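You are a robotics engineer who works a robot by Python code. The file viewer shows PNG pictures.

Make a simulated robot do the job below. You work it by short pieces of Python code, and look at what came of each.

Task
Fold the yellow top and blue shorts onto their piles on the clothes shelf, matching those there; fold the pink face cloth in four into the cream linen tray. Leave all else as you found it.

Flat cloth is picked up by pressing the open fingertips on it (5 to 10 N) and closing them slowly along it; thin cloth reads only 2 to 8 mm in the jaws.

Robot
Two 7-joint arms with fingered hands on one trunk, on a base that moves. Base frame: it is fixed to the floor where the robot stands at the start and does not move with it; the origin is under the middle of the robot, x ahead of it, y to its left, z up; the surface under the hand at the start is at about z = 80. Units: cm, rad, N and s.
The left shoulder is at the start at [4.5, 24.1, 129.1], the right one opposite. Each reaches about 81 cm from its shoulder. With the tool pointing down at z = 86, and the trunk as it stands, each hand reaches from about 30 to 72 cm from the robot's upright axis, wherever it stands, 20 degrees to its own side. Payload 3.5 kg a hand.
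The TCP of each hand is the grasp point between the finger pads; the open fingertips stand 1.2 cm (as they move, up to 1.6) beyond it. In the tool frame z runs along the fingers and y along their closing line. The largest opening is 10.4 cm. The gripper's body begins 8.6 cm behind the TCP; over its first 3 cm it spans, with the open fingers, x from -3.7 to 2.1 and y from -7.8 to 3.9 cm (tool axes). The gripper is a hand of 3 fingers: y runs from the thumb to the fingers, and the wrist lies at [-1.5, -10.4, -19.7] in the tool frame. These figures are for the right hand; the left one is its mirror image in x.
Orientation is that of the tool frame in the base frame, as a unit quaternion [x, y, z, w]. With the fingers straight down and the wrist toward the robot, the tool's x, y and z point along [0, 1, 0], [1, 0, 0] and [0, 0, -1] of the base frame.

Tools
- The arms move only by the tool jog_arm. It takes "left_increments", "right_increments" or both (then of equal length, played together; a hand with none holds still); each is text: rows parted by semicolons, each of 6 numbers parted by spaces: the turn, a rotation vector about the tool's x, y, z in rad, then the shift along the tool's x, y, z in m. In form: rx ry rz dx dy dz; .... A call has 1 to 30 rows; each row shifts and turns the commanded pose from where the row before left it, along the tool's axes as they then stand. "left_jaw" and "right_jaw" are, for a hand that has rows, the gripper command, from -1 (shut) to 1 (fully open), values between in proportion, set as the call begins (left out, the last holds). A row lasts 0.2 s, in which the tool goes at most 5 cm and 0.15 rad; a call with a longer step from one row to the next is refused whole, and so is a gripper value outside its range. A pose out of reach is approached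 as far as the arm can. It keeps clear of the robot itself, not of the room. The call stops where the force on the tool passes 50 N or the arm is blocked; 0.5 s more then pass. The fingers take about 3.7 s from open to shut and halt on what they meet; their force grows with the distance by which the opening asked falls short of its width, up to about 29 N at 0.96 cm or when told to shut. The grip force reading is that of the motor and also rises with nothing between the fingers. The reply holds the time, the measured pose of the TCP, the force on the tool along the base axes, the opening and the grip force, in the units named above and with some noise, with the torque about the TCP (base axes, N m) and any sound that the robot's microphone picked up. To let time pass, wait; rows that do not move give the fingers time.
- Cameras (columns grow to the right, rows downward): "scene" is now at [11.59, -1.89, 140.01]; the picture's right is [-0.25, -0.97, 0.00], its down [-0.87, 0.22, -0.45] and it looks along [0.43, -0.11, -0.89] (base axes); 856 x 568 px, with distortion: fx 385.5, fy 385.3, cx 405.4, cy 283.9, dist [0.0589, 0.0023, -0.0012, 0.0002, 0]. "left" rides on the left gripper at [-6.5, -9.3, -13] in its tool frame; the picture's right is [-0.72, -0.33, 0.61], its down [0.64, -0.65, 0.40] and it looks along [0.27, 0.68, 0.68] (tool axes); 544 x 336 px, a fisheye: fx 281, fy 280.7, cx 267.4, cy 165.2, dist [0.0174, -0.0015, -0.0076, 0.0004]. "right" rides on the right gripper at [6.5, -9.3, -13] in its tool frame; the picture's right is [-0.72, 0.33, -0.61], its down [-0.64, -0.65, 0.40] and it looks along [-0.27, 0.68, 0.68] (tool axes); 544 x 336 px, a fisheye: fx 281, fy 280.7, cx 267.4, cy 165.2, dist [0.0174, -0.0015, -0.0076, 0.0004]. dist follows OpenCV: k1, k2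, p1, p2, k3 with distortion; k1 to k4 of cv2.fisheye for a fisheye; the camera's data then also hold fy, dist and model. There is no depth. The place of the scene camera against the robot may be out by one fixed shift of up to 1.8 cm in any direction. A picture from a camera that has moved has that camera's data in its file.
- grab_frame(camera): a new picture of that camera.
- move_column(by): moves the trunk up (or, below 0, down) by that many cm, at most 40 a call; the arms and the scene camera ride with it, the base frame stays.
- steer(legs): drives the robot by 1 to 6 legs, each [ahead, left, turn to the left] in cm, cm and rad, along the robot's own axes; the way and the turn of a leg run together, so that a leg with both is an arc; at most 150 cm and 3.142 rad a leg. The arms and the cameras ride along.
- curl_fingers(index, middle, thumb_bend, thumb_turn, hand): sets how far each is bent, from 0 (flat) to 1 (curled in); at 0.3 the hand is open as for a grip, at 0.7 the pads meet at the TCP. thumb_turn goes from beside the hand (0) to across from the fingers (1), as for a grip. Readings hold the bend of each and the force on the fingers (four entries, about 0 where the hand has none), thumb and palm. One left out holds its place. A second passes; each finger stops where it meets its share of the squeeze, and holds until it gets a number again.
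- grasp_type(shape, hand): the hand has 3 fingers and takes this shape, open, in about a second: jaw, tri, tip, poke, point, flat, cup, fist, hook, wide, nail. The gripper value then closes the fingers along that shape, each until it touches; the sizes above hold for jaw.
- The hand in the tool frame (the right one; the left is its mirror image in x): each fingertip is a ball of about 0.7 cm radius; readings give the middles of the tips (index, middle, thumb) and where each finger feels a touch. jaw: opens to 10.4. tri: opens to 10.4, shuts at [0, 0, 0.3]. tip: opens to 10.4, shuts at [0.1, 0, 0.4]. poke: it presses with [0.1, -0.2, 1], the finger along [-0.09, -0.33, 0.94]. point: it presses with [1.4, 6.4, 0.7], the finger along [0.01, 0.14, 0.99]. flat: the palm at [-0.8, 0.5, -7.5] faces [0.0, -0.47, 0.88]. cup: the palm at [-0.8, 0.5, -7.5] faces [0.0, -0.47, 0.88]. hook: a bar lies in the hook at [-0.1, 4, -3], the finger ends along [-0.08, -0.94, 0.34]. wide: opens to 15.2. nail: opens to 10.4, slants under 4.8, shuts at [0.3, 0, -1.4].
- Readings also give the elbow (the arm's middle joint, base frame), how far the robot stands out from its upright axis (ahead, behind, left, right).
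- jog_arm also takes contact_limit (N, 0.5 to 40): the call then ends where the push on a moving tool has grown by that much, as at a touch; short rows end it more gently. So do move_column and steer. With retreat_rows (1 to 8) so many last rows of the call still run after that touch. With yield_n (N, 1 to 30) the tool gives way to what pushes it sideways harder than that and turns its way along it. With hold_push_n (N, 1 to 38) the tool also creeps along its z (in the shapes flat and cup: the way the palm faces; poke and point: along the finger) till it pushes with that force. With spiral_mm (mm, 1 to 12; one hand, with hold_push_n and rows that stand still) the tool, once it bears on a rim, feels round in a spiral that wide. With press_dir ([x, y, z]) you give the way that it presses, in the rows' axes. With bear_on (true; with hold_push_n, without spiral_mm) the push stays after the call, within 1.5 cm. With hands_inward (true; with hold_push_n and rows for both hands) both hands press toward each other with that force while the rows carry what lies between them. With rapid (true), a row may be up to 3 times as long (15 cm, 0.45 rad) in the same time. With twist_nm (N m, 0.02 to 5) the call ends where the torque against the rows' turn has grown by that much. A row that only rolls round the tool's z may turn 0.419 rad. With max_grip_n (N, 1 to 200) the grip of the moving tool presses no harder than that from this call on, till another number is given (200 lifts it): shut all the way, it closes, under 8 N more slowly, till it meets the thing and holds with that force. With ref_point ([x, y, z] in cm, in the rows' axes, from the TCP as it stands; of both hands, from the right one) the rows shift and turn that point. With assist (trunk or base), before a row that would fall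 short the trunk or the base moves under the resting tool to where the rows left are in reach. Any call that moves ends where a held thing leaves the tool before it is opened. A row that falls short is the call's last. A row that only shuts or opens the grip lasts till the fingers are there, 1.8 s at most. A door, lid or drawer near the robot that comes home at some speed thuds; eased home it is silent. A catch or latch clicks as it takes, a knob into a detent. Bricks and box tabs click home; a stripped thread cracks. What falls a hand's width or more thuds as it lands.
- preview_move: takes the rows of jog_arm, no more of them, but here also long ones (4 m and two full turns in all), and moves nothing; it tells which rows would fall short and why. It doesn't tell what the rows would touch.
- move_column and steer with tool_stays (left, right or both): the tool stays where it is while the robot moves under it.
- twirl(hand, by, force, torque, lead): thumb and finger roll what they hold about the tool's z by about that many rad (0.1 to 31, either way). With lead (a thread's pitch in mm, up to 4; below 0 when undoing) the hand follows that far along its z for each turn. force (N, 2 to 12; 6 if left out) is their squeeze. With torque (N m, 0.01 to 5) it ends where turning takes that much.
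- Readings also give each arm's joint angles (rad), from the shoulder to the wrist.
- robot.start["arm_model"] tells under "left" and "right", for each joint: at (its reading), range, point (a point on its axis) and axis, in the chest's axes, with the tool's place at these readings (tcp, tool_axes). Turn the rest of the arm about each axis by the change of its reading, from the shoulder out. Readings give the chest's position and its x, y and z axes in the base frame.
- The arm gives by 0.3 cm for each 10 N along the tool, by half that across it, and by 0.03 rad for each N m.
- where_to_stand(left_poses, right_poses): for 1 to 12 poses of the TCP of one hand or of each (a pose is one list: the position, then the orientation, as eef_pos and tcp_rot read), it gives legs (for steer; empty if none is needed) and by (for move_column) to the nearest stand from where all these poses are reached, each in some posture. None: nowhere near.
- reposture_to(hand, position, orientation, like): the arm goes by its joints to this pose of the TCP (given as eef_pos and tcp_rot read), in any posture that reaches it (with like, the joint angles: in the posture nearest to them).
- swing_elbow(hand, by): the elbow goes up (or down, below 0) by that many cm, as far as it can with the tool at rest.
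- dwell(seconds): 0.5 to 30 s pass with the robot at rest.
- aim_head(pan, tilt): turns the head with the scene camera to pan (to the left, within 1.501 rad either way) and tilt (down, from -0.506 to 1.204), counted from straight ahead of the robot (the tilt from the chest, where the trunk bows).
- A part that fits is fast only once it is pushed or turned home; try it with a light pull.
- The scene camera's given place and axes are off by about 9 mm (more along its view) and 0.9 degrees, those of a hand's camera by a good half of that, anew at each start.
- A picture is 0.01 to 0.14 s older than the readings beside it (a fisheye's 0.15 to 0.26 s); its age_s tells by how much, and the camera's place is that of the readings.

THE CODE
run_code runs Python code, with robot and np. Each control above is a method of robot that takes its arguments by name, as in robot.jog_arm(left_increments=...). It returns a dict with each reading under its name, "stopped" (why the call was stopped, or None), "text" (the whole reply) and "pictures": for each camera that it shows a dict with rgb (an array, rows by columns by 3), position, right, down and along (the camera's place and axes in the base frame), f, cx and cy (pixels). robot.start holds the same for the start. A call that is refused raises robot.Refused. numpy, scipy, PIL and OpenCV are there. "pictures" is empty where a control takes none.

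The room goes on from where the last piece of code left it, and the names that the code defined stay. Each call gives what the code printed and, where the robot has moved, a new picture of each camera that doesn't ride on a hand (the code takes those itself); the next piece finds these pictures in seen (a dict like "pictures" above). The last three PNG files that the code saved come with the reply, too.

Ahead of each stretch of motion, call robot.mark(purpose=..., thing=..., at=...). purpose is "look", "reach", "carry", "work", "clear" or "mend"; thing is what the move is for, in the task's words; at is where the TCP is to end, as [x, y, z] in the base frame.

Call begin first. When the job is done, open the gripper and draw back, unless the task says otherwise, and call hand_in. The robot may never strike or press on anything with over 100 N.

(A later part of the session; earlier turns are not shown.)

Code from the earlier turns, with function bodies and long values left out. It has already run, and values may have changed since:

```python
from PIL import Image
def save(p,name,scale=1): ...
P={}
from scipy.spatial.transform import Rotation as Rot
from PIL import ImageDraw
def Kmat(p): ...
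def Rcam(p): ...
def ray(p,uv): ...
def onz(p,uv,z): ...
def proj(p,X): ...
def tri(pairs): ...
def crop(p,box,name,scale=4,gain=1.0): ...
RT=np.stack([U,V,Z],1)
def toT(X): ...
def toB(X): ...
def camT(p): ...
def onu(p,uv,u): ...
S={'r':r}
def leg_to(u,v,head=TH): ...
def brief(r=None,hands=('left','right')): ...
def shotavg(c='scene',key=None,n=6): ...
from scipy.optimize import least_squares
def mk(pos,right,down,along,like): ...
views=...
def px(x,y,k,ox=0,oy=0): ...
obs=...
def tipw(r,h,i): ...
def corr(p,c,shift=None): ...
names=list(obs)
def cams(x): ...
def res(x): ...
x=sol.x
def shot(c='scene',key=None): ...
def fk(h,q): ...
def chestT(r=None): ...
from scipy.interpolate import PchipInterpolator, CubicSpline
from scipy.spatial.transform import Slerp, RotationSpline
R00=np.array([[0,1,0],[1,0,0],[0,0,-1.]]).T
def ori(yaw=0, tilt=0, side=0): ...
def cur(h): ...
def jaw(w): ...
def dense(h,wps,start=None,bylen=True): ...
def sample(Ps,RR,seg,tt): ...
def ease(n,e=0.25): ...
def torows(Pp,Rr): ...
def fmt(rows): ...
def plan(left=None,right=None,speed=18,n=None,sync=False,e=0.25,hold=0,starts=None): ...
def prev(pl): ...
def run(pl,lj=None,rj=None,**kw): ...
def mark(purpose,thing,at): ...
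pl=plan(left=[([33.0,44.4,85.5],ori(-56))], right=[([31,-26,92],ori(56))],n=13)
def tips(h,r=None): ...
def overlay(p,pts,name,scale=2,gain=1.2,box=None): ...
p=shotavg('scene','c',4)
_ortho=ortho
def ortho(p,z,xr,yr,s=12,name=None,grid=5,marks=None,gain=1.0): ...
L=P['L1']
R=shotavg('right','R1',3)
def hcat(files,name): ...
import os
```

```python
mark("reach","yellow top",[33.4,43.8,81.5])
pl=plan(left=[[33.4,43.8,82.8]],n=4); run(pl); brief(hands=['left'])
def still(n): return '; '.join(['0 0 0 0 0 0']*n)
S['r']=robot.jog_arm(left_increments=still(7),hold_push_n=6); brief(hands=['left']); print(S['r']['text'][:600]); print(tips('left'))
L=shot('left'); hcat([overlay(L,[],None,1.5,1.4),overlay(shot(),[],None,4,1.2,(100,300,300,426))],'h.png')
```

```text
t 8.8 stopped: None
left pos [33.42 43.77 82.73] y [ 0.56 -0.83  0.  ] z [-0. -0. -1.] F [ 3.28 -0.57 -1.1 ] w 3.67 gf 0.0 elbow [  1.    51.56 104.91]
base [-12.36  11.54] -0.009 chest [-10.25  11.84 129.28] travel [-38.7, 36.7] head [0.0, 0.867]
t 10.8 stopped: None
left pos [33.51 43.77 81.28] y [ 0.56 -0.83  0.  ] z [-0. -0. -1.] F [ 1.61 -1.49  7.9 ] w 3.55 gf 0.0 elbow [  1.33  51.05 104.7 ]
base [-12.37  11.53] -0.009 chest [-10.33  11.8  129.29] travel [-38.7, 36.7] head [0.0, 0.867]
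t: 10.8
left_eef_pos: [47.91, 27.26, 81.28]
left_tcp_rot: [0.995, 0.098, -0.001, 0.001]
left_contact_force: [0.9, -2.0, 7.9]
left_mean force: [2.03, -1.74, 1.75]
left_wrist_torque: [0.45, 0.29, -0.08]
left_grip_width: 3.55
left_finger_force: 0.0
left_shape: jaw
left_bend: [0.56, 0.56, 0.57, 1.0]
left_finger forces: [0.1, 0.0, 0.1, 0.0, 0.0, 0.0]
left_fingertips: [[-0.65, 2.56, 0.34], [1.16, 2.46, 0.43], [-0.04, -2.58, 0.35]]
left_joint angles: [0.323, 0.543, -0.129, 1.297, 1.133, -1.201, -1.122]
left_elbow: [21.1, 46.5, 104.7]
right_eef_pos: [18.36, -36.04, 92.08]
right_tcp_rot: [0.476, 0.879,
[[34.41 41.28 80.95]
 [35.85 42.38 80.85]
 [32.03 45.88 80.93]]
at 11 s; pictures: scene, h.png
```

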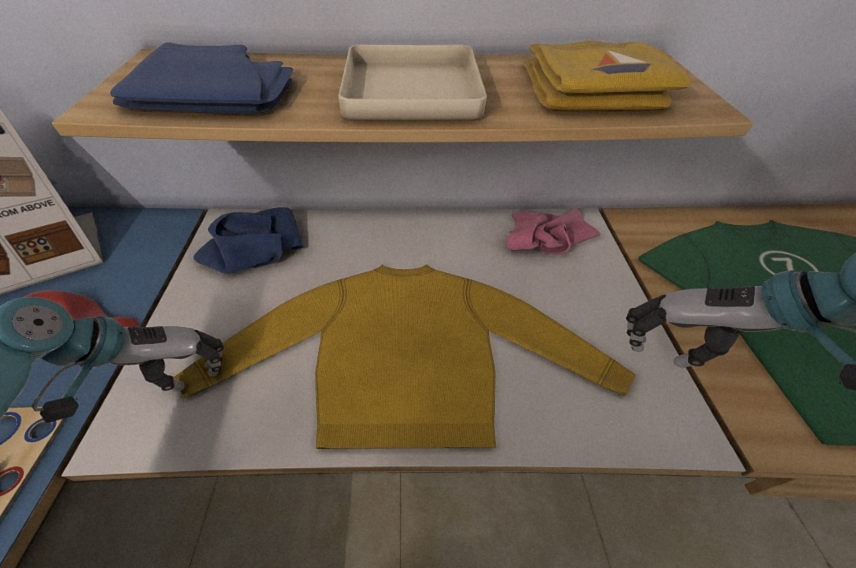

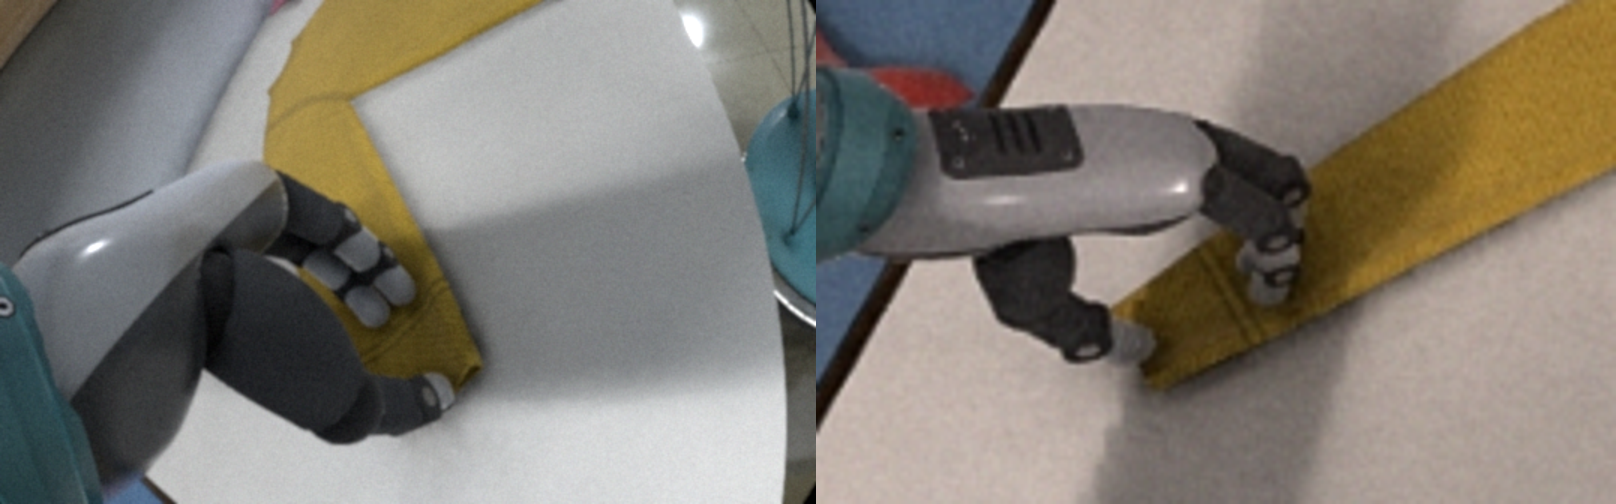

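```python
mark("reach","yellow top",[34.2,42.8,81.3])
rows=[[0,0,0,0,0.002,0]]*6+[[0]*6]*4
S['r']=robot.jog_arm(left_increments=fmt(rows),left_jaw=-1,hold_push_n=6); brief(hands=['left']); print(S['r']['left_fingertips'],S['r']['left_finger forces'])
L=shot('left'); i1=overlay(L,[],None,3,1.4,(180,120,400,320)); i2=overlay(shot(),[],None,4,1.2,(100,280,300,430))
hcat([i1,i2],'h.png')
```

```text
t 13.0 stopped: None
left pos [34.14 42.84 81.33] y [ 0.56 -0.83  0.  ] z [ 0. -0. -1.] F [ 3.27 -0.03  4.8 ] w 0.0 gf 28.7 elbow [  1.84  50.61 104.6 ]
base [-12.36  11.54] -0.009 chest [-10.28  11.83 129.28] travel [-38.7, 36.7] head [0.0, 0.867]
[[-0.71, 0.42, 0.42], [1.05, 0.34, 0.42], [0.02, -0.73, 0.42]] [0.0, 0.1, 0.0, 0.0, 0.0, 0.0]
at 13 s; pictures: scene, h.png
```

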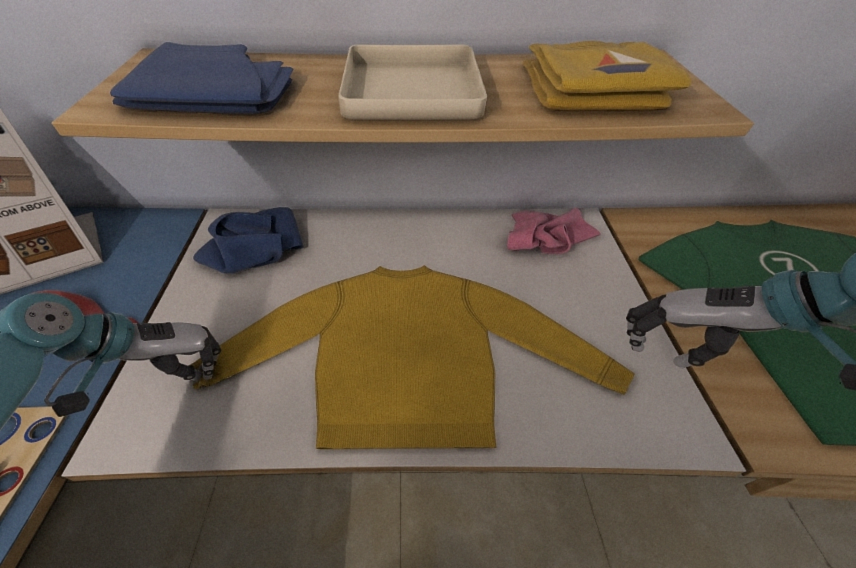

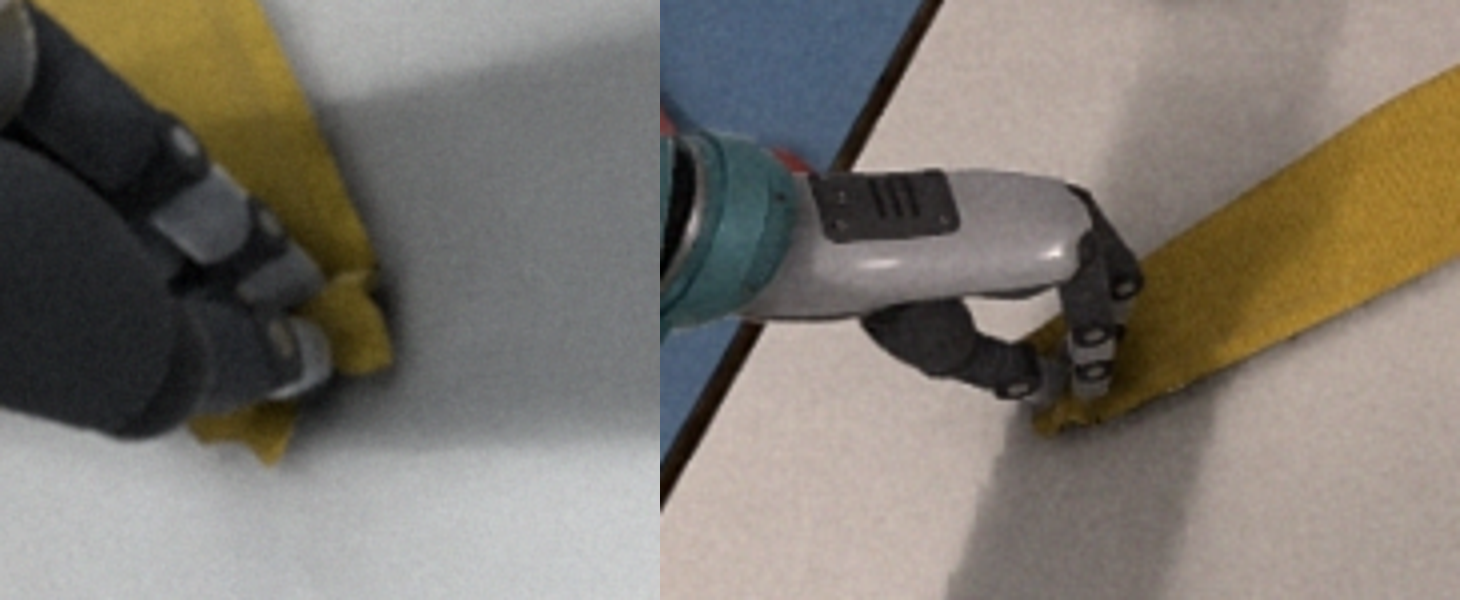

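```python
mark("work","yellow top",[34.4,-4.5,84])
w1=[([34.2,40.5,86],ori(-58)),([34.4,31,93.5],ori(-70)),([34.5,18,96],ori(-85))]
w2=[([34.5,6,92.5],ori(-100)),([34.5,-4.5,84],ori(-115))]
prev(plan(left=w1+w2,speed=14))
run(plan(left=w1,speed=14)); brief(hands=['left'])
def look(name='s1.png',box=(150,200,700,500),k=3,n=2):
    p=shotavg('scene','cur',n); overlay(p,[],name,k,1.25,box); return p
def hands(name='h.png',k=1.5):
    L=shotavg('left','L',2);R=shotavg('right','R',2); hcat([overlay(L,[],None,k,1.3),overlay(R,[],None,k,1.3)],name)
look(); hands()
```

```text
rows 26 | left hand would fall short: row 22, 23, 24, 25, 26 (row 22: joint 2 at its end (1 is at the shoulder); short by 1.1 cm and 0.017 rad; the last pose is in reach with the trunk moved by -20.0 cm; with assist the robot looks for a place from which the rows are in reach)
left fingertips at the last pose, as now bent (base frame): [[29.1, -17.4, 82.9], [30.3, -18.6, 83.0], [30.5, -17.0, 83.0]]
t 16.1 stopped: None
left pos [34.42 17.85 95.57] y [ 0.08 -1.   -0.01] z [-0.    0.01 -1.  ] F [ 3.46 -1.25 -0.9 ] w 0.0 gf 29.7 elbow [ 11.73  41.33 106.9 ]
base [-12.36  11.54] -0.009 chest [-10.25  11.84 129.28] travel [-38.7, 36.7] head [0.0, 0.867]
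at 16 s; pictures: scene, s1.png, h.png
```

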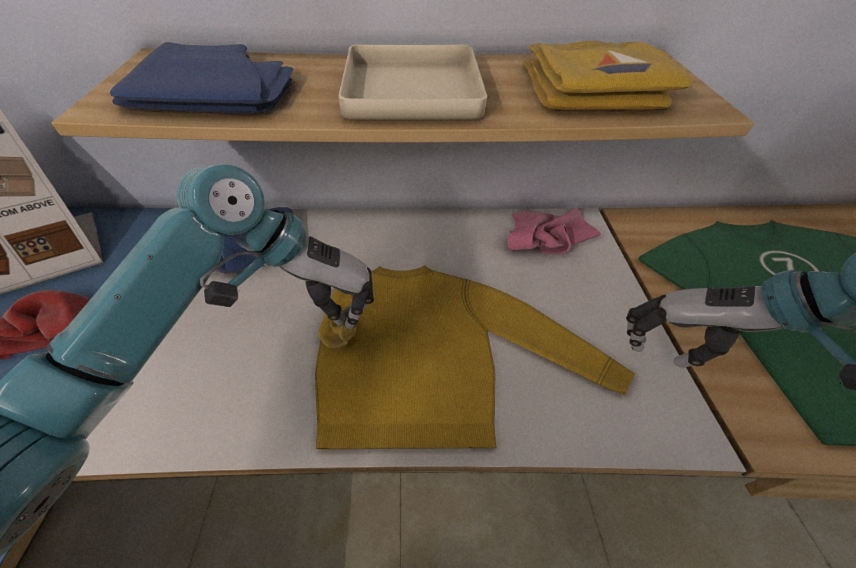

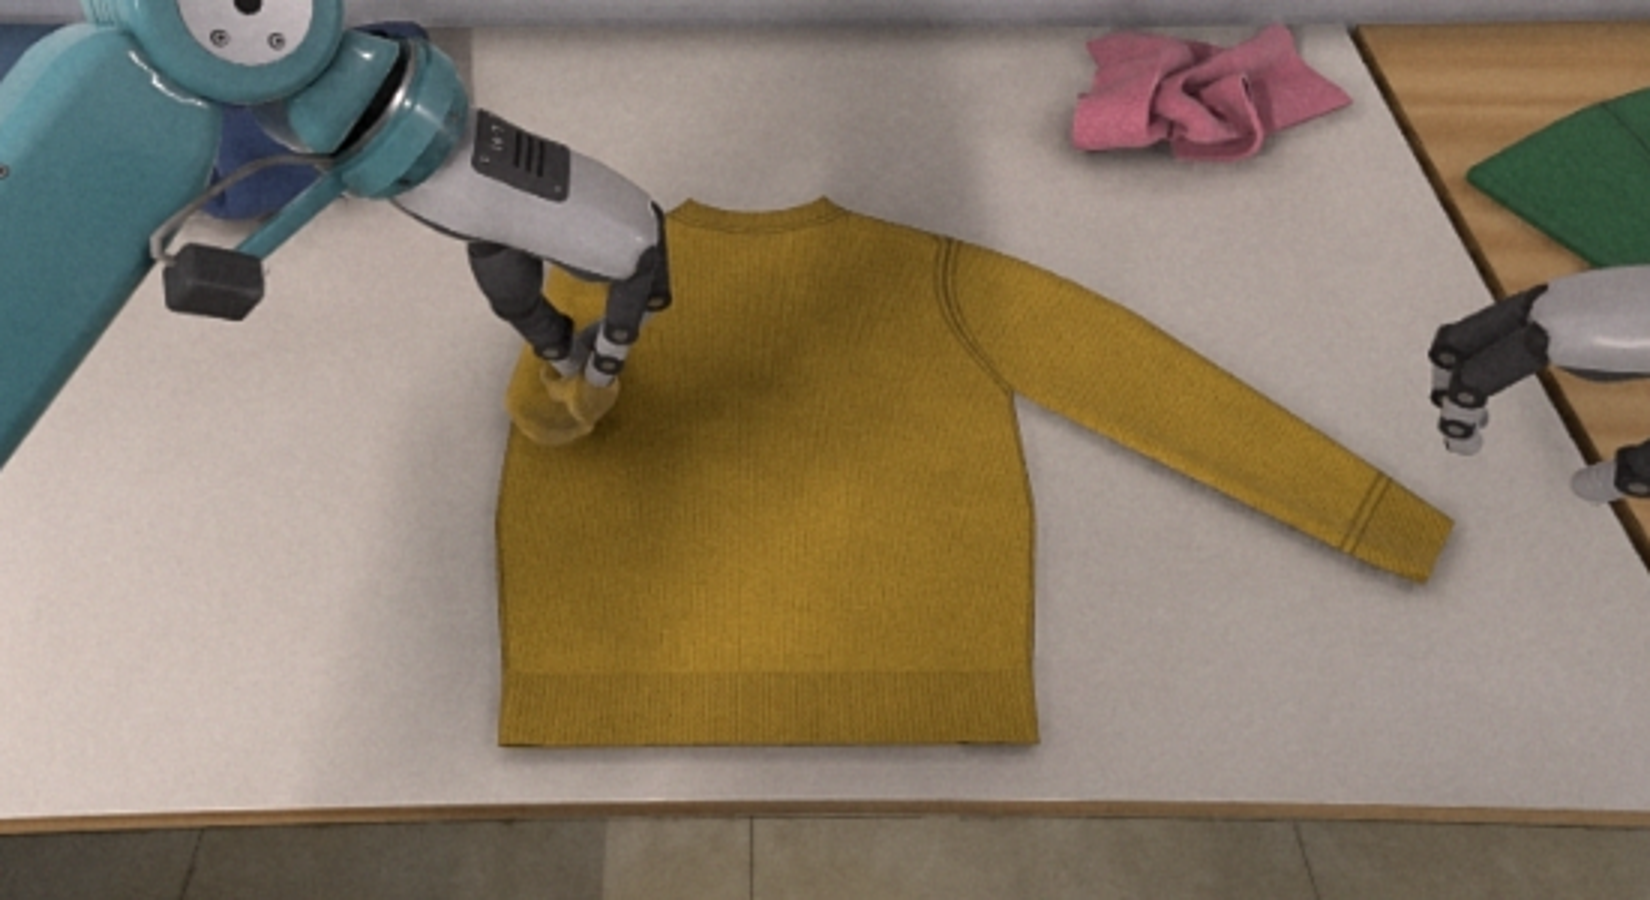

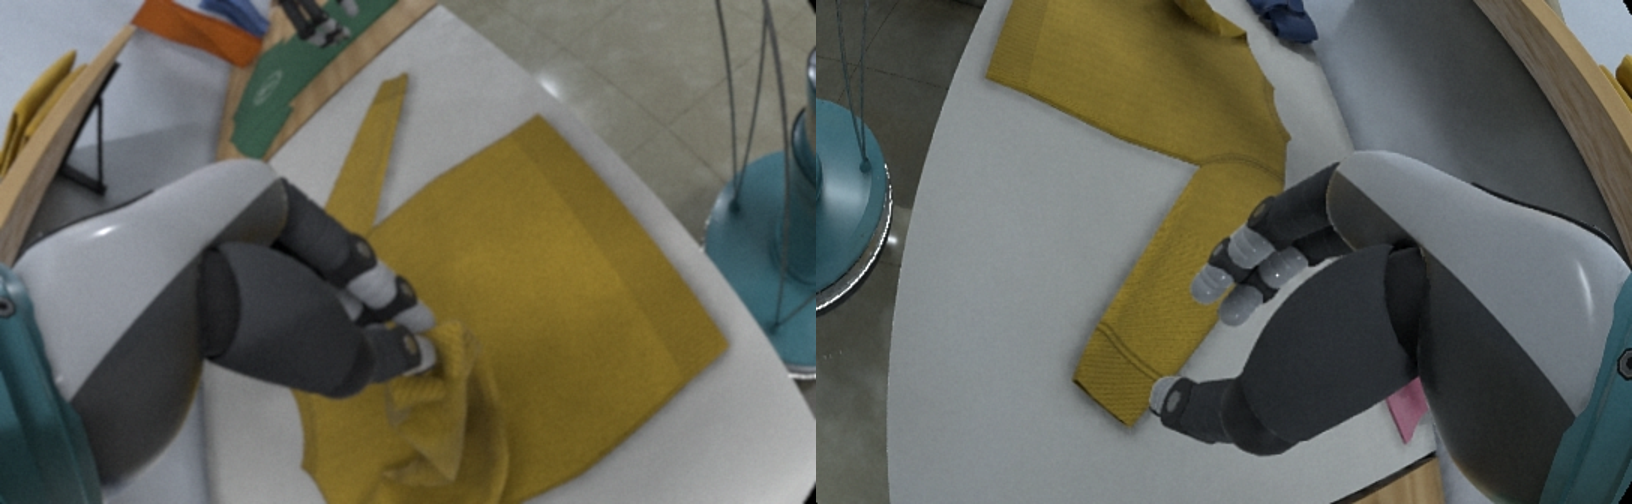

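```python
print(S['r']['left_joint angles'])
for yw in (-110,-125,-140):
    w=[([32,14,91],ori((yw-85)/2)),([29.6,11.0,83.2],ori(yw))]
    prev(plan(left=w,speed=12))
hcat([overlay(P['L'],[],None,4,1.5,(170,190,400,336)),overlay(P['R'],[],None,4,1.5,(190,0,370,130))],'h.png')
```

```text
[0.714, 0.236, -0.541, 1.525, 1.031, -1.545, -0.826]
rows 8 | every row is in reach
left fingertips at the last pose, as now bent (base frame): [[30.8, -1.2, 82.7], [32.3, -2.3, 82.9], [32.1, -0.8, 82.8]]
rows 11 | every row is in reach
left fingertips at the last pose, as now bent (base frame): [[30.8, -1.1, 82.7], [32.0, -2.4, 82.9], [32.2, -1.0, 82.8]]
rows 15 | every row is in reach
left fingertips at the last pose, as now bent (base frame): [[30.9, -0.8, 82.7], [31.7, -2.5, 82.9], [32.2, -1.2, 82.8]]
at 16 s; pictures: scene, h.png
```

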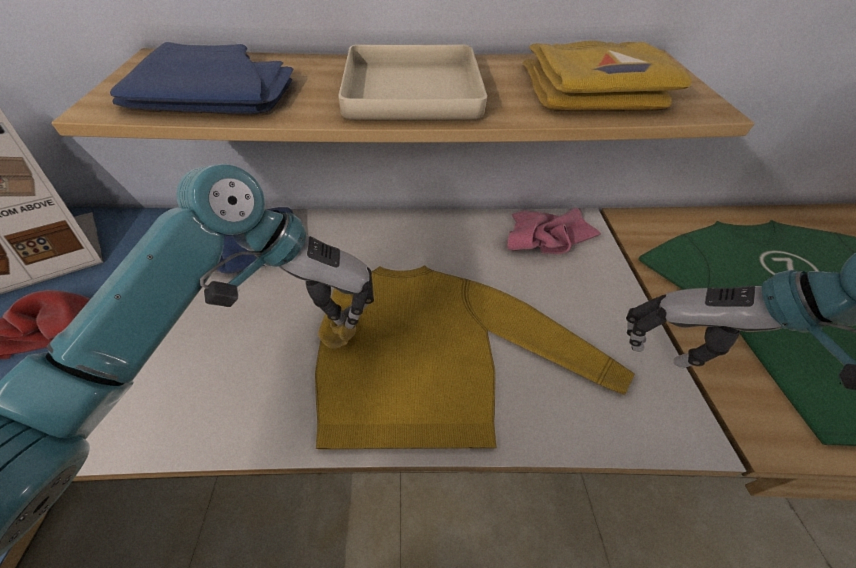

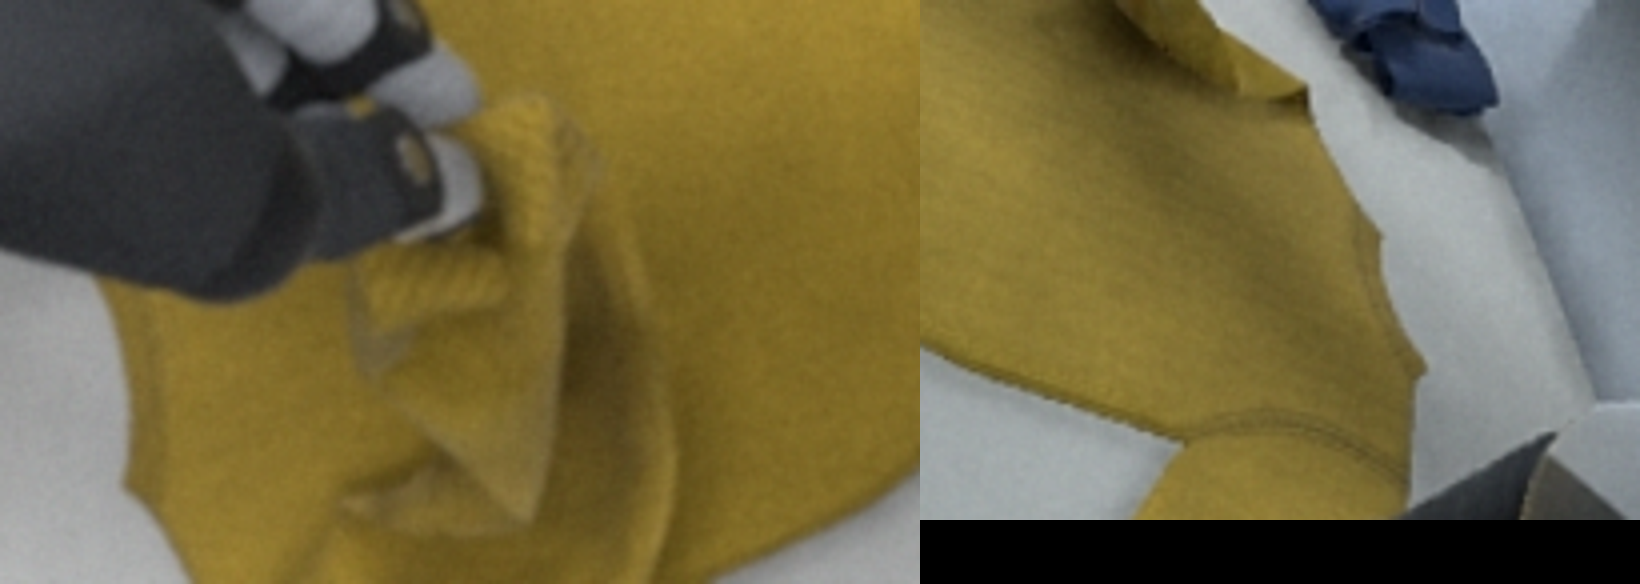

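```python
mark("work","yellow top",[29.9,11.6,82.6])
w=[([32,14,89.5],ori(-112)),([29.9,11.6,82.6],ori(-135))]
run(plan(left=w,speed=12)); brief(hands=['left'])
look(); hands()
```

```text
t 19.8 stopped: None
left pos [29.96 11.62 82.62] y [-0.71 -0.71  0.  ] z [ 0.  0. -1.] F [ 6.18 -1.51 -1.3 ] w 0.0 gf 29.1 elbow [ 15.41  31.6  110.5 ]
base [-12.36  11.54] -0.009 chest [-10.27  11.86 129.33] travel [-38.7, 36.7] head [0.0, 0.867]
at 20 s; pictures: scene, s1.png, h.png
```

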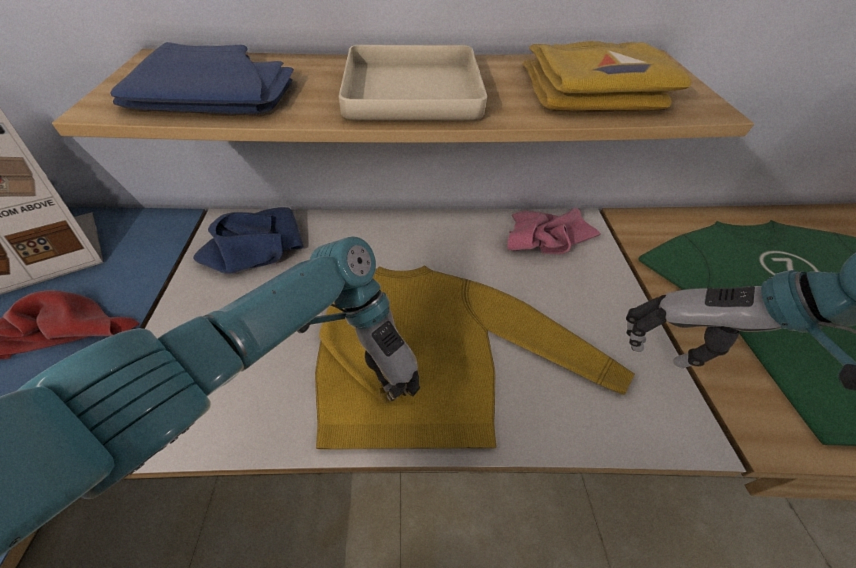

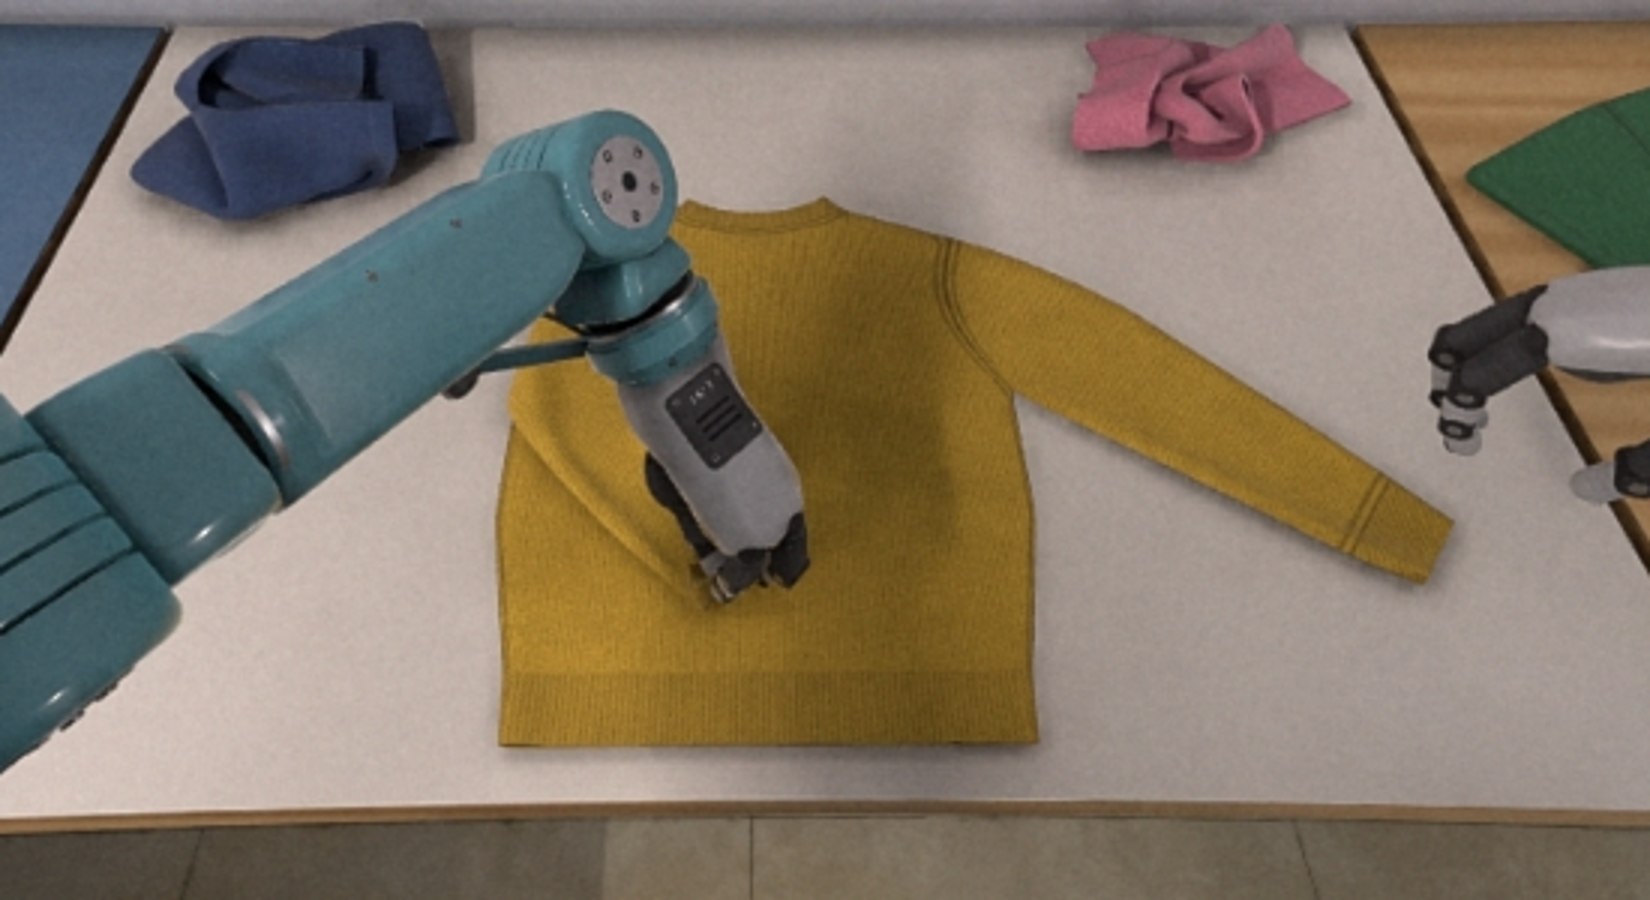

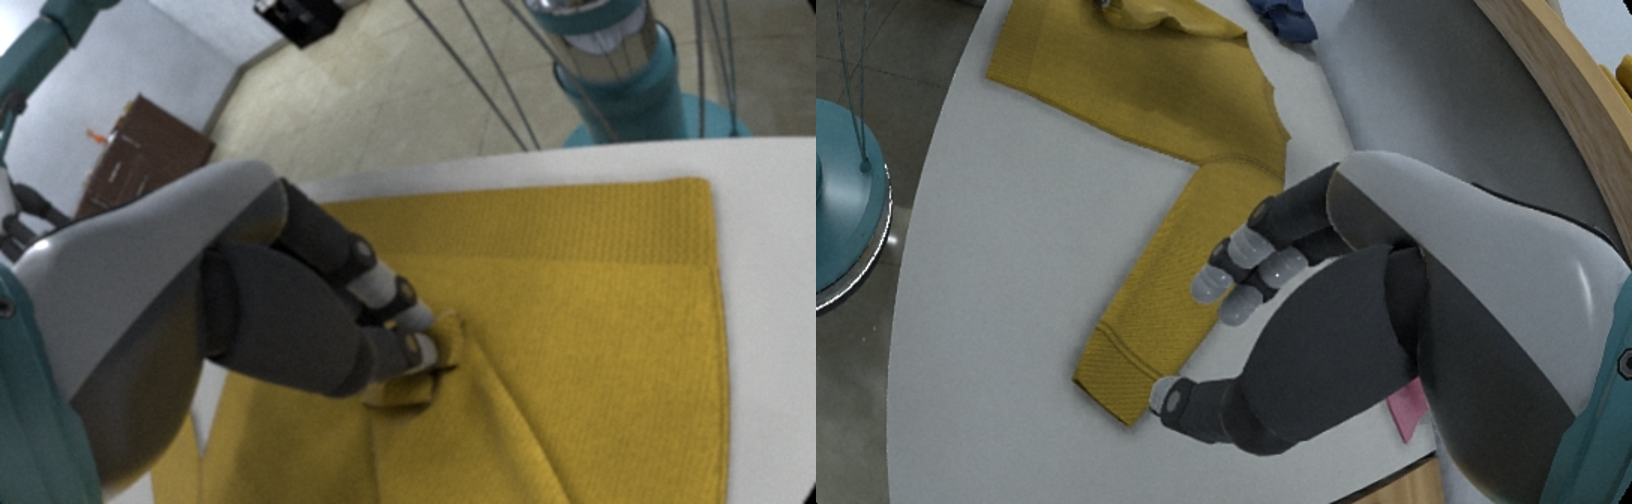

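```python
def rawcam(p):
    q=dict(p['raw']); q['rgb']=p['rgb']; return q
views.update({'c':(rawcam(P['c']),'scene',1),'L1':(rawcam(P['L1']),'left',1),'R1':(rawcam(P['R1']),'right',1)})
add={'colL':{'c':px(765,528,2),'L1':px(294,110,1.5),'R1':px(1276-816,90,1.5)},
'colR':{'c':px(855,528,2),'L1':px(316,60,1.5),'R1':px(1292-816,143,1.5)},
'pitL':{'c':px(642,662,2),'L1':px(383,129,1.5)},'pitR':{'c':px(978,660,2),'R1':px(1198-816,168,1.5)},
'hemL':{'c':px(633,895,2),'L1':px(621,21,1.5)},'hemR':{'c':px(992,895,2),'R1':px(986-816,77,1.5)},
'cufLo':{'c':px(347,755,2),'L1':px(445,428,1.5)},'cufLi':{'c':px(371,797,2),'L1':px(514,372,1.5)},
'tBL':{'c':px(413,418,2)},'tBR':{'c':px(1199,417,2)},'shFL':{'c':px(104,244,2)},'shBL':{'c':px(285,98,2)},'shBR':{'c':px(1330,101,2)},
'sail':{'c':px(1215,99,2)},'hullL':{'c':px(1187,137,2)},'hullR':{'c':px(1303,127,2)},
'cufRo':{'c':px(1272,750,2),'R1':px(1130-816,429,1.5),'s':px(1250,725,2)},'cufRi':{'c':px(1254,792,2),'R1':px(1072-816,381,1.5),'s':px(1213,763,2)},
'shFR':{'c':px(1508,246,2),'b':px(1267,497,6,450,240)},'tFL':{'c':px(123,952,2),'s':px(47,744,2)}}
Xold=dict(zip(names,x[24:].reshape(-1,3)))
for n,o in add.items(): obs.setdefault(n,{}).update(o)
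names=list(obs)
init={'cufRo':[33,-28,80.6],'cufRi':[30,-25,80.6],'shFR':[52,-36,114],'tFL':[19,57,80]}
X0=np.array([Xold.get(n,init.get(n)) for n in names],float)
st=P['c']['state']
known2=[('c',tipw(st,'left',2),px(319,753,2)),('c',tipw(st,'left',0),px(395,724,2)),('c',tipw(st,'right',2),px(1362,721,2)),('c',tipw(st,'right',0),px(1275,691,2)),
('L1',tipw(st,'left',0),px(399,287,1.5)),('L1',tipw(st,'left',1),px(372,310,1.5)),('R1',tipw(st,'right',0),px(1209-816,287,1.5)),('R1',tipw(st,'right',1),px(1236-816,310,1.5))]
cl=[names.index(n) for n in ['colL','colR','pitL','pitR','hemL','hemR','cufLo','cufLi','cufRo','cufRi']]
tb=[names.index(n) for n in ['tBL','tBR','tFL']]; sh=[names.index(n) for n in ['shBL','shFL','shBR','shFR']]
def res2(x):
    R_=list(res(x)[:-8]); C=cams(x); X=x[24:].reshape(-1,3)
    for v,Xi,uv in known2: R_+=list((proj(C[v],Xi)[0]-uv)/(1.2 if v=='c' else 3))
    R_+=list((X[cl,2]-X[cl,2].mean())/0.1)+[(X[cl,2].mean()-80.7)/0.3]+list((X[tb,2]-80.1)/0.2)+list((X[sh,2]-X[sh,2].mean())/0.1)
    return np.array(R_)
sol=least_squares(res2,np.r_[x[:24],X0.ravel()],loss='soft_l1')
x=sol.x; np.set_printoptions(precision=3); print(sol.cost, x[:24].reshape(-1,3)); np.set_printoptions(precision=2)
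C=cams(x)
for n,Xi in zip(names,x[24:].reshape(-1,3)): print(n,Xi,[round(float(np.linalg.norm(proj(C[v],Xi)[0]-uv)),1) for v,uv in obs[n].items()])
for v,Xi,uv in known2: print(v,proj(C[v],Xi)-uv)
CAL={'scene':x[0:6].copy(),'left':x[6:12].copy(),'right':x[12:18].copy(),'shift':x[18:21].copy()}
p=shotavg('scene','cur',2); ortho(p,80.7,(15,65),(-35,35),18,'o0.png',gain=1.3)
```

```text
45.79229793803597 [[ 0.017  0.009  0.001]
 [ 0.992  0.173  1.575]
 [ 0.002  0.002 -0.004]
 [ 0.039 -0.27   0.014]
 [-0.004  0.017 -0.005]
 [-0.024 -0.261  0.617]
 [ 0.04  -0.523 -1.127]
 [-0.018 -0.015  0.   ]]
colL [59.79 14.16 80.37] [0.3, 0.5, 0.3, 0.5, 0.9, 0.7, 0.6, 0.7, 0.9, 0.6]
colR [59.81  4.41 80.29] [0.3, 0.2, 0.9, 0.9, 0.9, 1.0, 0.4, 1.7, 1.2]
pitL [42.85 24.9  80.3 ] [0.1, 0.3, 0.6, 0.6, 0.4, 0.2, 0.7]
pitR [42.71 -6.02 80.27] [0.5, 0.5, 1.0, 0.5, 1.1]
hemL [22.1  22.79 80.29] [0.5, 0.9, 0.7, 0.6, 1.1]
hemR [21.87 -3.77 80.28] [0.0, 0.6, 0.1, 0.7]
cufLo [33.92 47.78 80.35] [0.5, 0.6, 0.4, 0.4]
cufLi [30.43 44.87 80.29] [0.5, 0.0, 2.0, 0.3]
tBL [78.91 56.89 80.06] [1.0, 1.3, 0.5, 2.1, 0.4]
tBR [ 78.48 -38.47  80.1 ] [0.1, 0.5, 0.3]
shBL [ 79.97  54.88 113.57] [1.0, 0.6, 0.3]
shFL [ 53.08  55.1  113.56] [0.6, 0.6, 0.3, 1.1]
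shBR [ 79.72 -36.76 113.55] [0.9, 0.9, 1.0]
sail [ 64.06 -19.52 119.14] [0.3, 0.4, 1.2]
hullL [ 58.38 -15.65 118.87] [0.2, 0.8, 0.6]
hullR [ 58.84 -23.36 119.06] [0.3, 0.3, 0.3]
ytBL [ 71.24 -10.44 117.8 ] [0.1, 0.2]
ytFL [ 56.28 -11.52 117.7 ] [0.2, 0.4]
ybFR [ 56.59 -27.33 114.56] [0.0, 0.1]
ybFL [ 56.4  -10.19 115.93] [0.3, 0.7]
bsFL [ 55.37  47.47 116.52] [0.1, 0.1]
bsBL [ 73.24  47.11 117.02] [0.0, 0.0]
bsBR [ 73.98  34.97 116.61] [0.0, 0.0]
bsH1 [ 68.18  27.97 116.54] [0.1, 0.2]
bsH2 [ 66.93  26.39 116.09] [0.2, 0.2]
bsFR [ 55.73  28.69 116.28] [0.0, 0.0]
cufRo [ 33.63 -29.04  80.3 ] [0.1, 0.6, 1.1]
cufRi [ 30.   -26.    80.33] [0.9, 0.2, 0.9]
shFR [ 52.79 -36.59 113.57] [0.2, 0.2]
tFL [19.79 56.85 80.04] [0.4, 0.4]
c [[1.62 0.59]]
c [[0.84 0.3 ]]
c [[0.   1.26]]
c [[1.67 1.39]]
L1 [[ 1.86 -0.81]]
L1 [[2.16 1.33]]
R1 [[-0.05 -0.1 ]]
R1 [[-0.16 -1.88]]
at 20 s; pictures: o0.png
```

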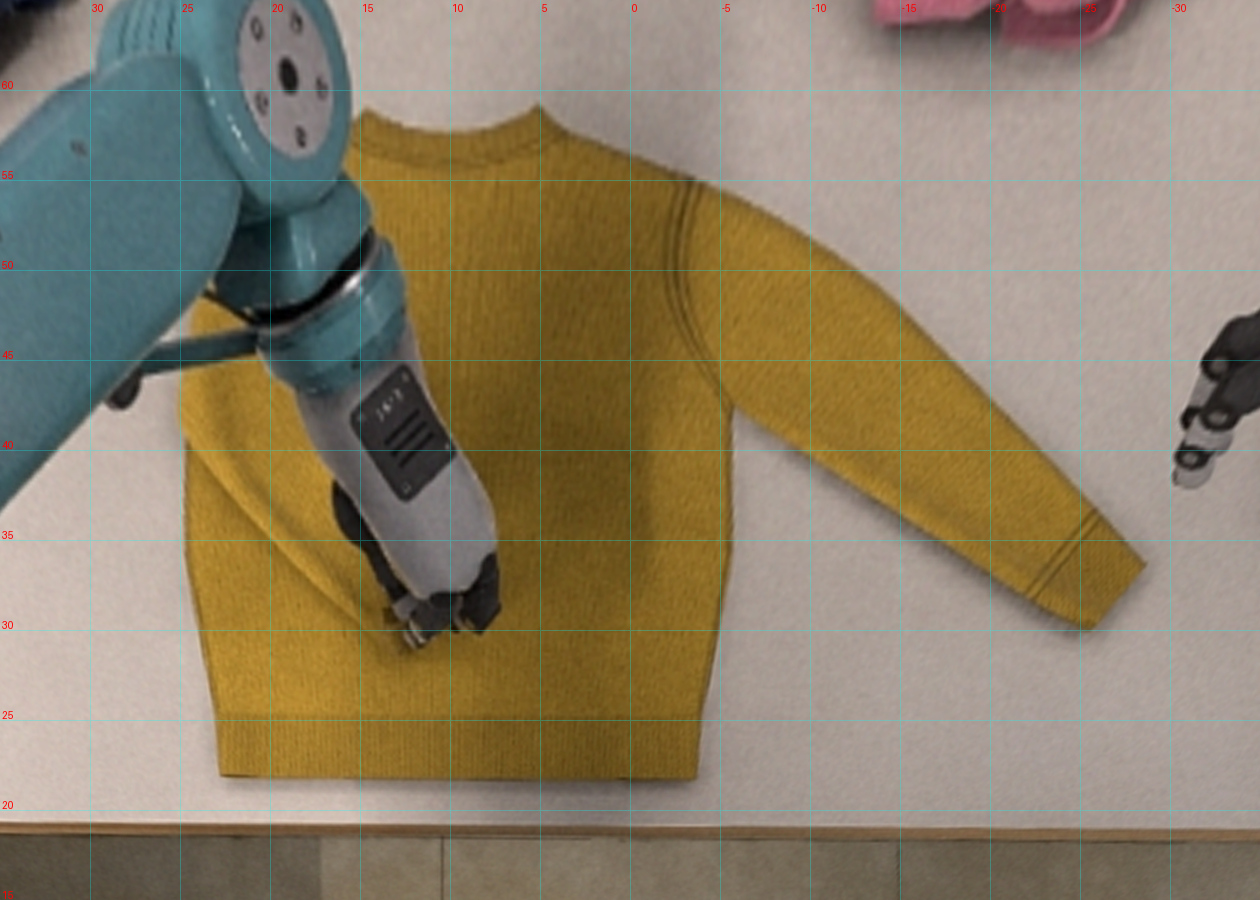

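```python
mark("clear","yellow top",[36,36,95])
p0,R_=cur('left'); y_=R_[:,1]
run(plan(left=[p0+y_*1.2+[0,0,0.0],p0+y_*3.5+[0,0,0.5]],n=6,e=0.1),lj=jaw(2.6))
brief(hands=['left'])
mark("reach","yellow top",[33.5,-25.2,82.6])
pl=plan(left=[(p0+y_*4.5+[0,2,6],ori(-128)),([33,25,93],ori(-100)),([40,36,92],ori(-75))], right=[([33.4,-25.3,86],ori(54)),([33.5,-25.2,83.2],ori(53))],n=16)
prev(pl); run(pl,rj=jaw(2.6)); brief()
look(); hands()
ortho(P['R'],80.5,(24,42),(-34,-16),30,'o1.png',grid=2,marks=tips('right'),gain=1.4)
```

```text
t 21.5 stopped: None
left pos [27.46  9.17 83.05] y [-0.71 -0.71 -0.  ] z [ 0.  0. -1.] F [ 6.03 -1.68 -1.8 ] w 2.61 gf 0.1 elbow [ 14.98  32.61 109.8 ]
base [-12.36  11.54] -0.009 chest [-10.26  11.85 129.32] travel [-38.7, 36.7] head [0.0, 0.867]
rows 16 | every row is in reach
left fingertips at the last pose, as now bent (base frame): [[50.0, 15.7, 91.6], [51.7, 15.3, 91.6], [51.2, 19.6, 91.7]]
right fingertips at the last pose, as now bent (base frame): [[22.8, -34.5, 82.8], [23.8, -35.9, 82.8], [18.7, -37.6, 82.9]]
t 25.2 stopped: None
left pos [40.05 35.95 91.96] y [ 0.26 -0.97  0.01] z [ 0.   -0.01 -1.  ] F [ 4.08 -0.66 -1.6 ] w 2.61 gf 0.0 elbow [ 11.27  51.67 112.1 ]
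right pos [ 33.45 -25.3   83.16] y [ 0.6  0.8 -0. ] z [-0. -0. -1.] F [ 1.17 -0.7  -2.1 ] w 2.61 gf 0.0 elbow [  0.97 -30.53 107.  ]
base [-12.36  11.54] -0.009 chest [-10.26  11.85 129.32] travel [-38.7, 36.7] head [0.0, 0.867]
at 25 s; pictures: scene, s1.png, h.png, o1.png
```

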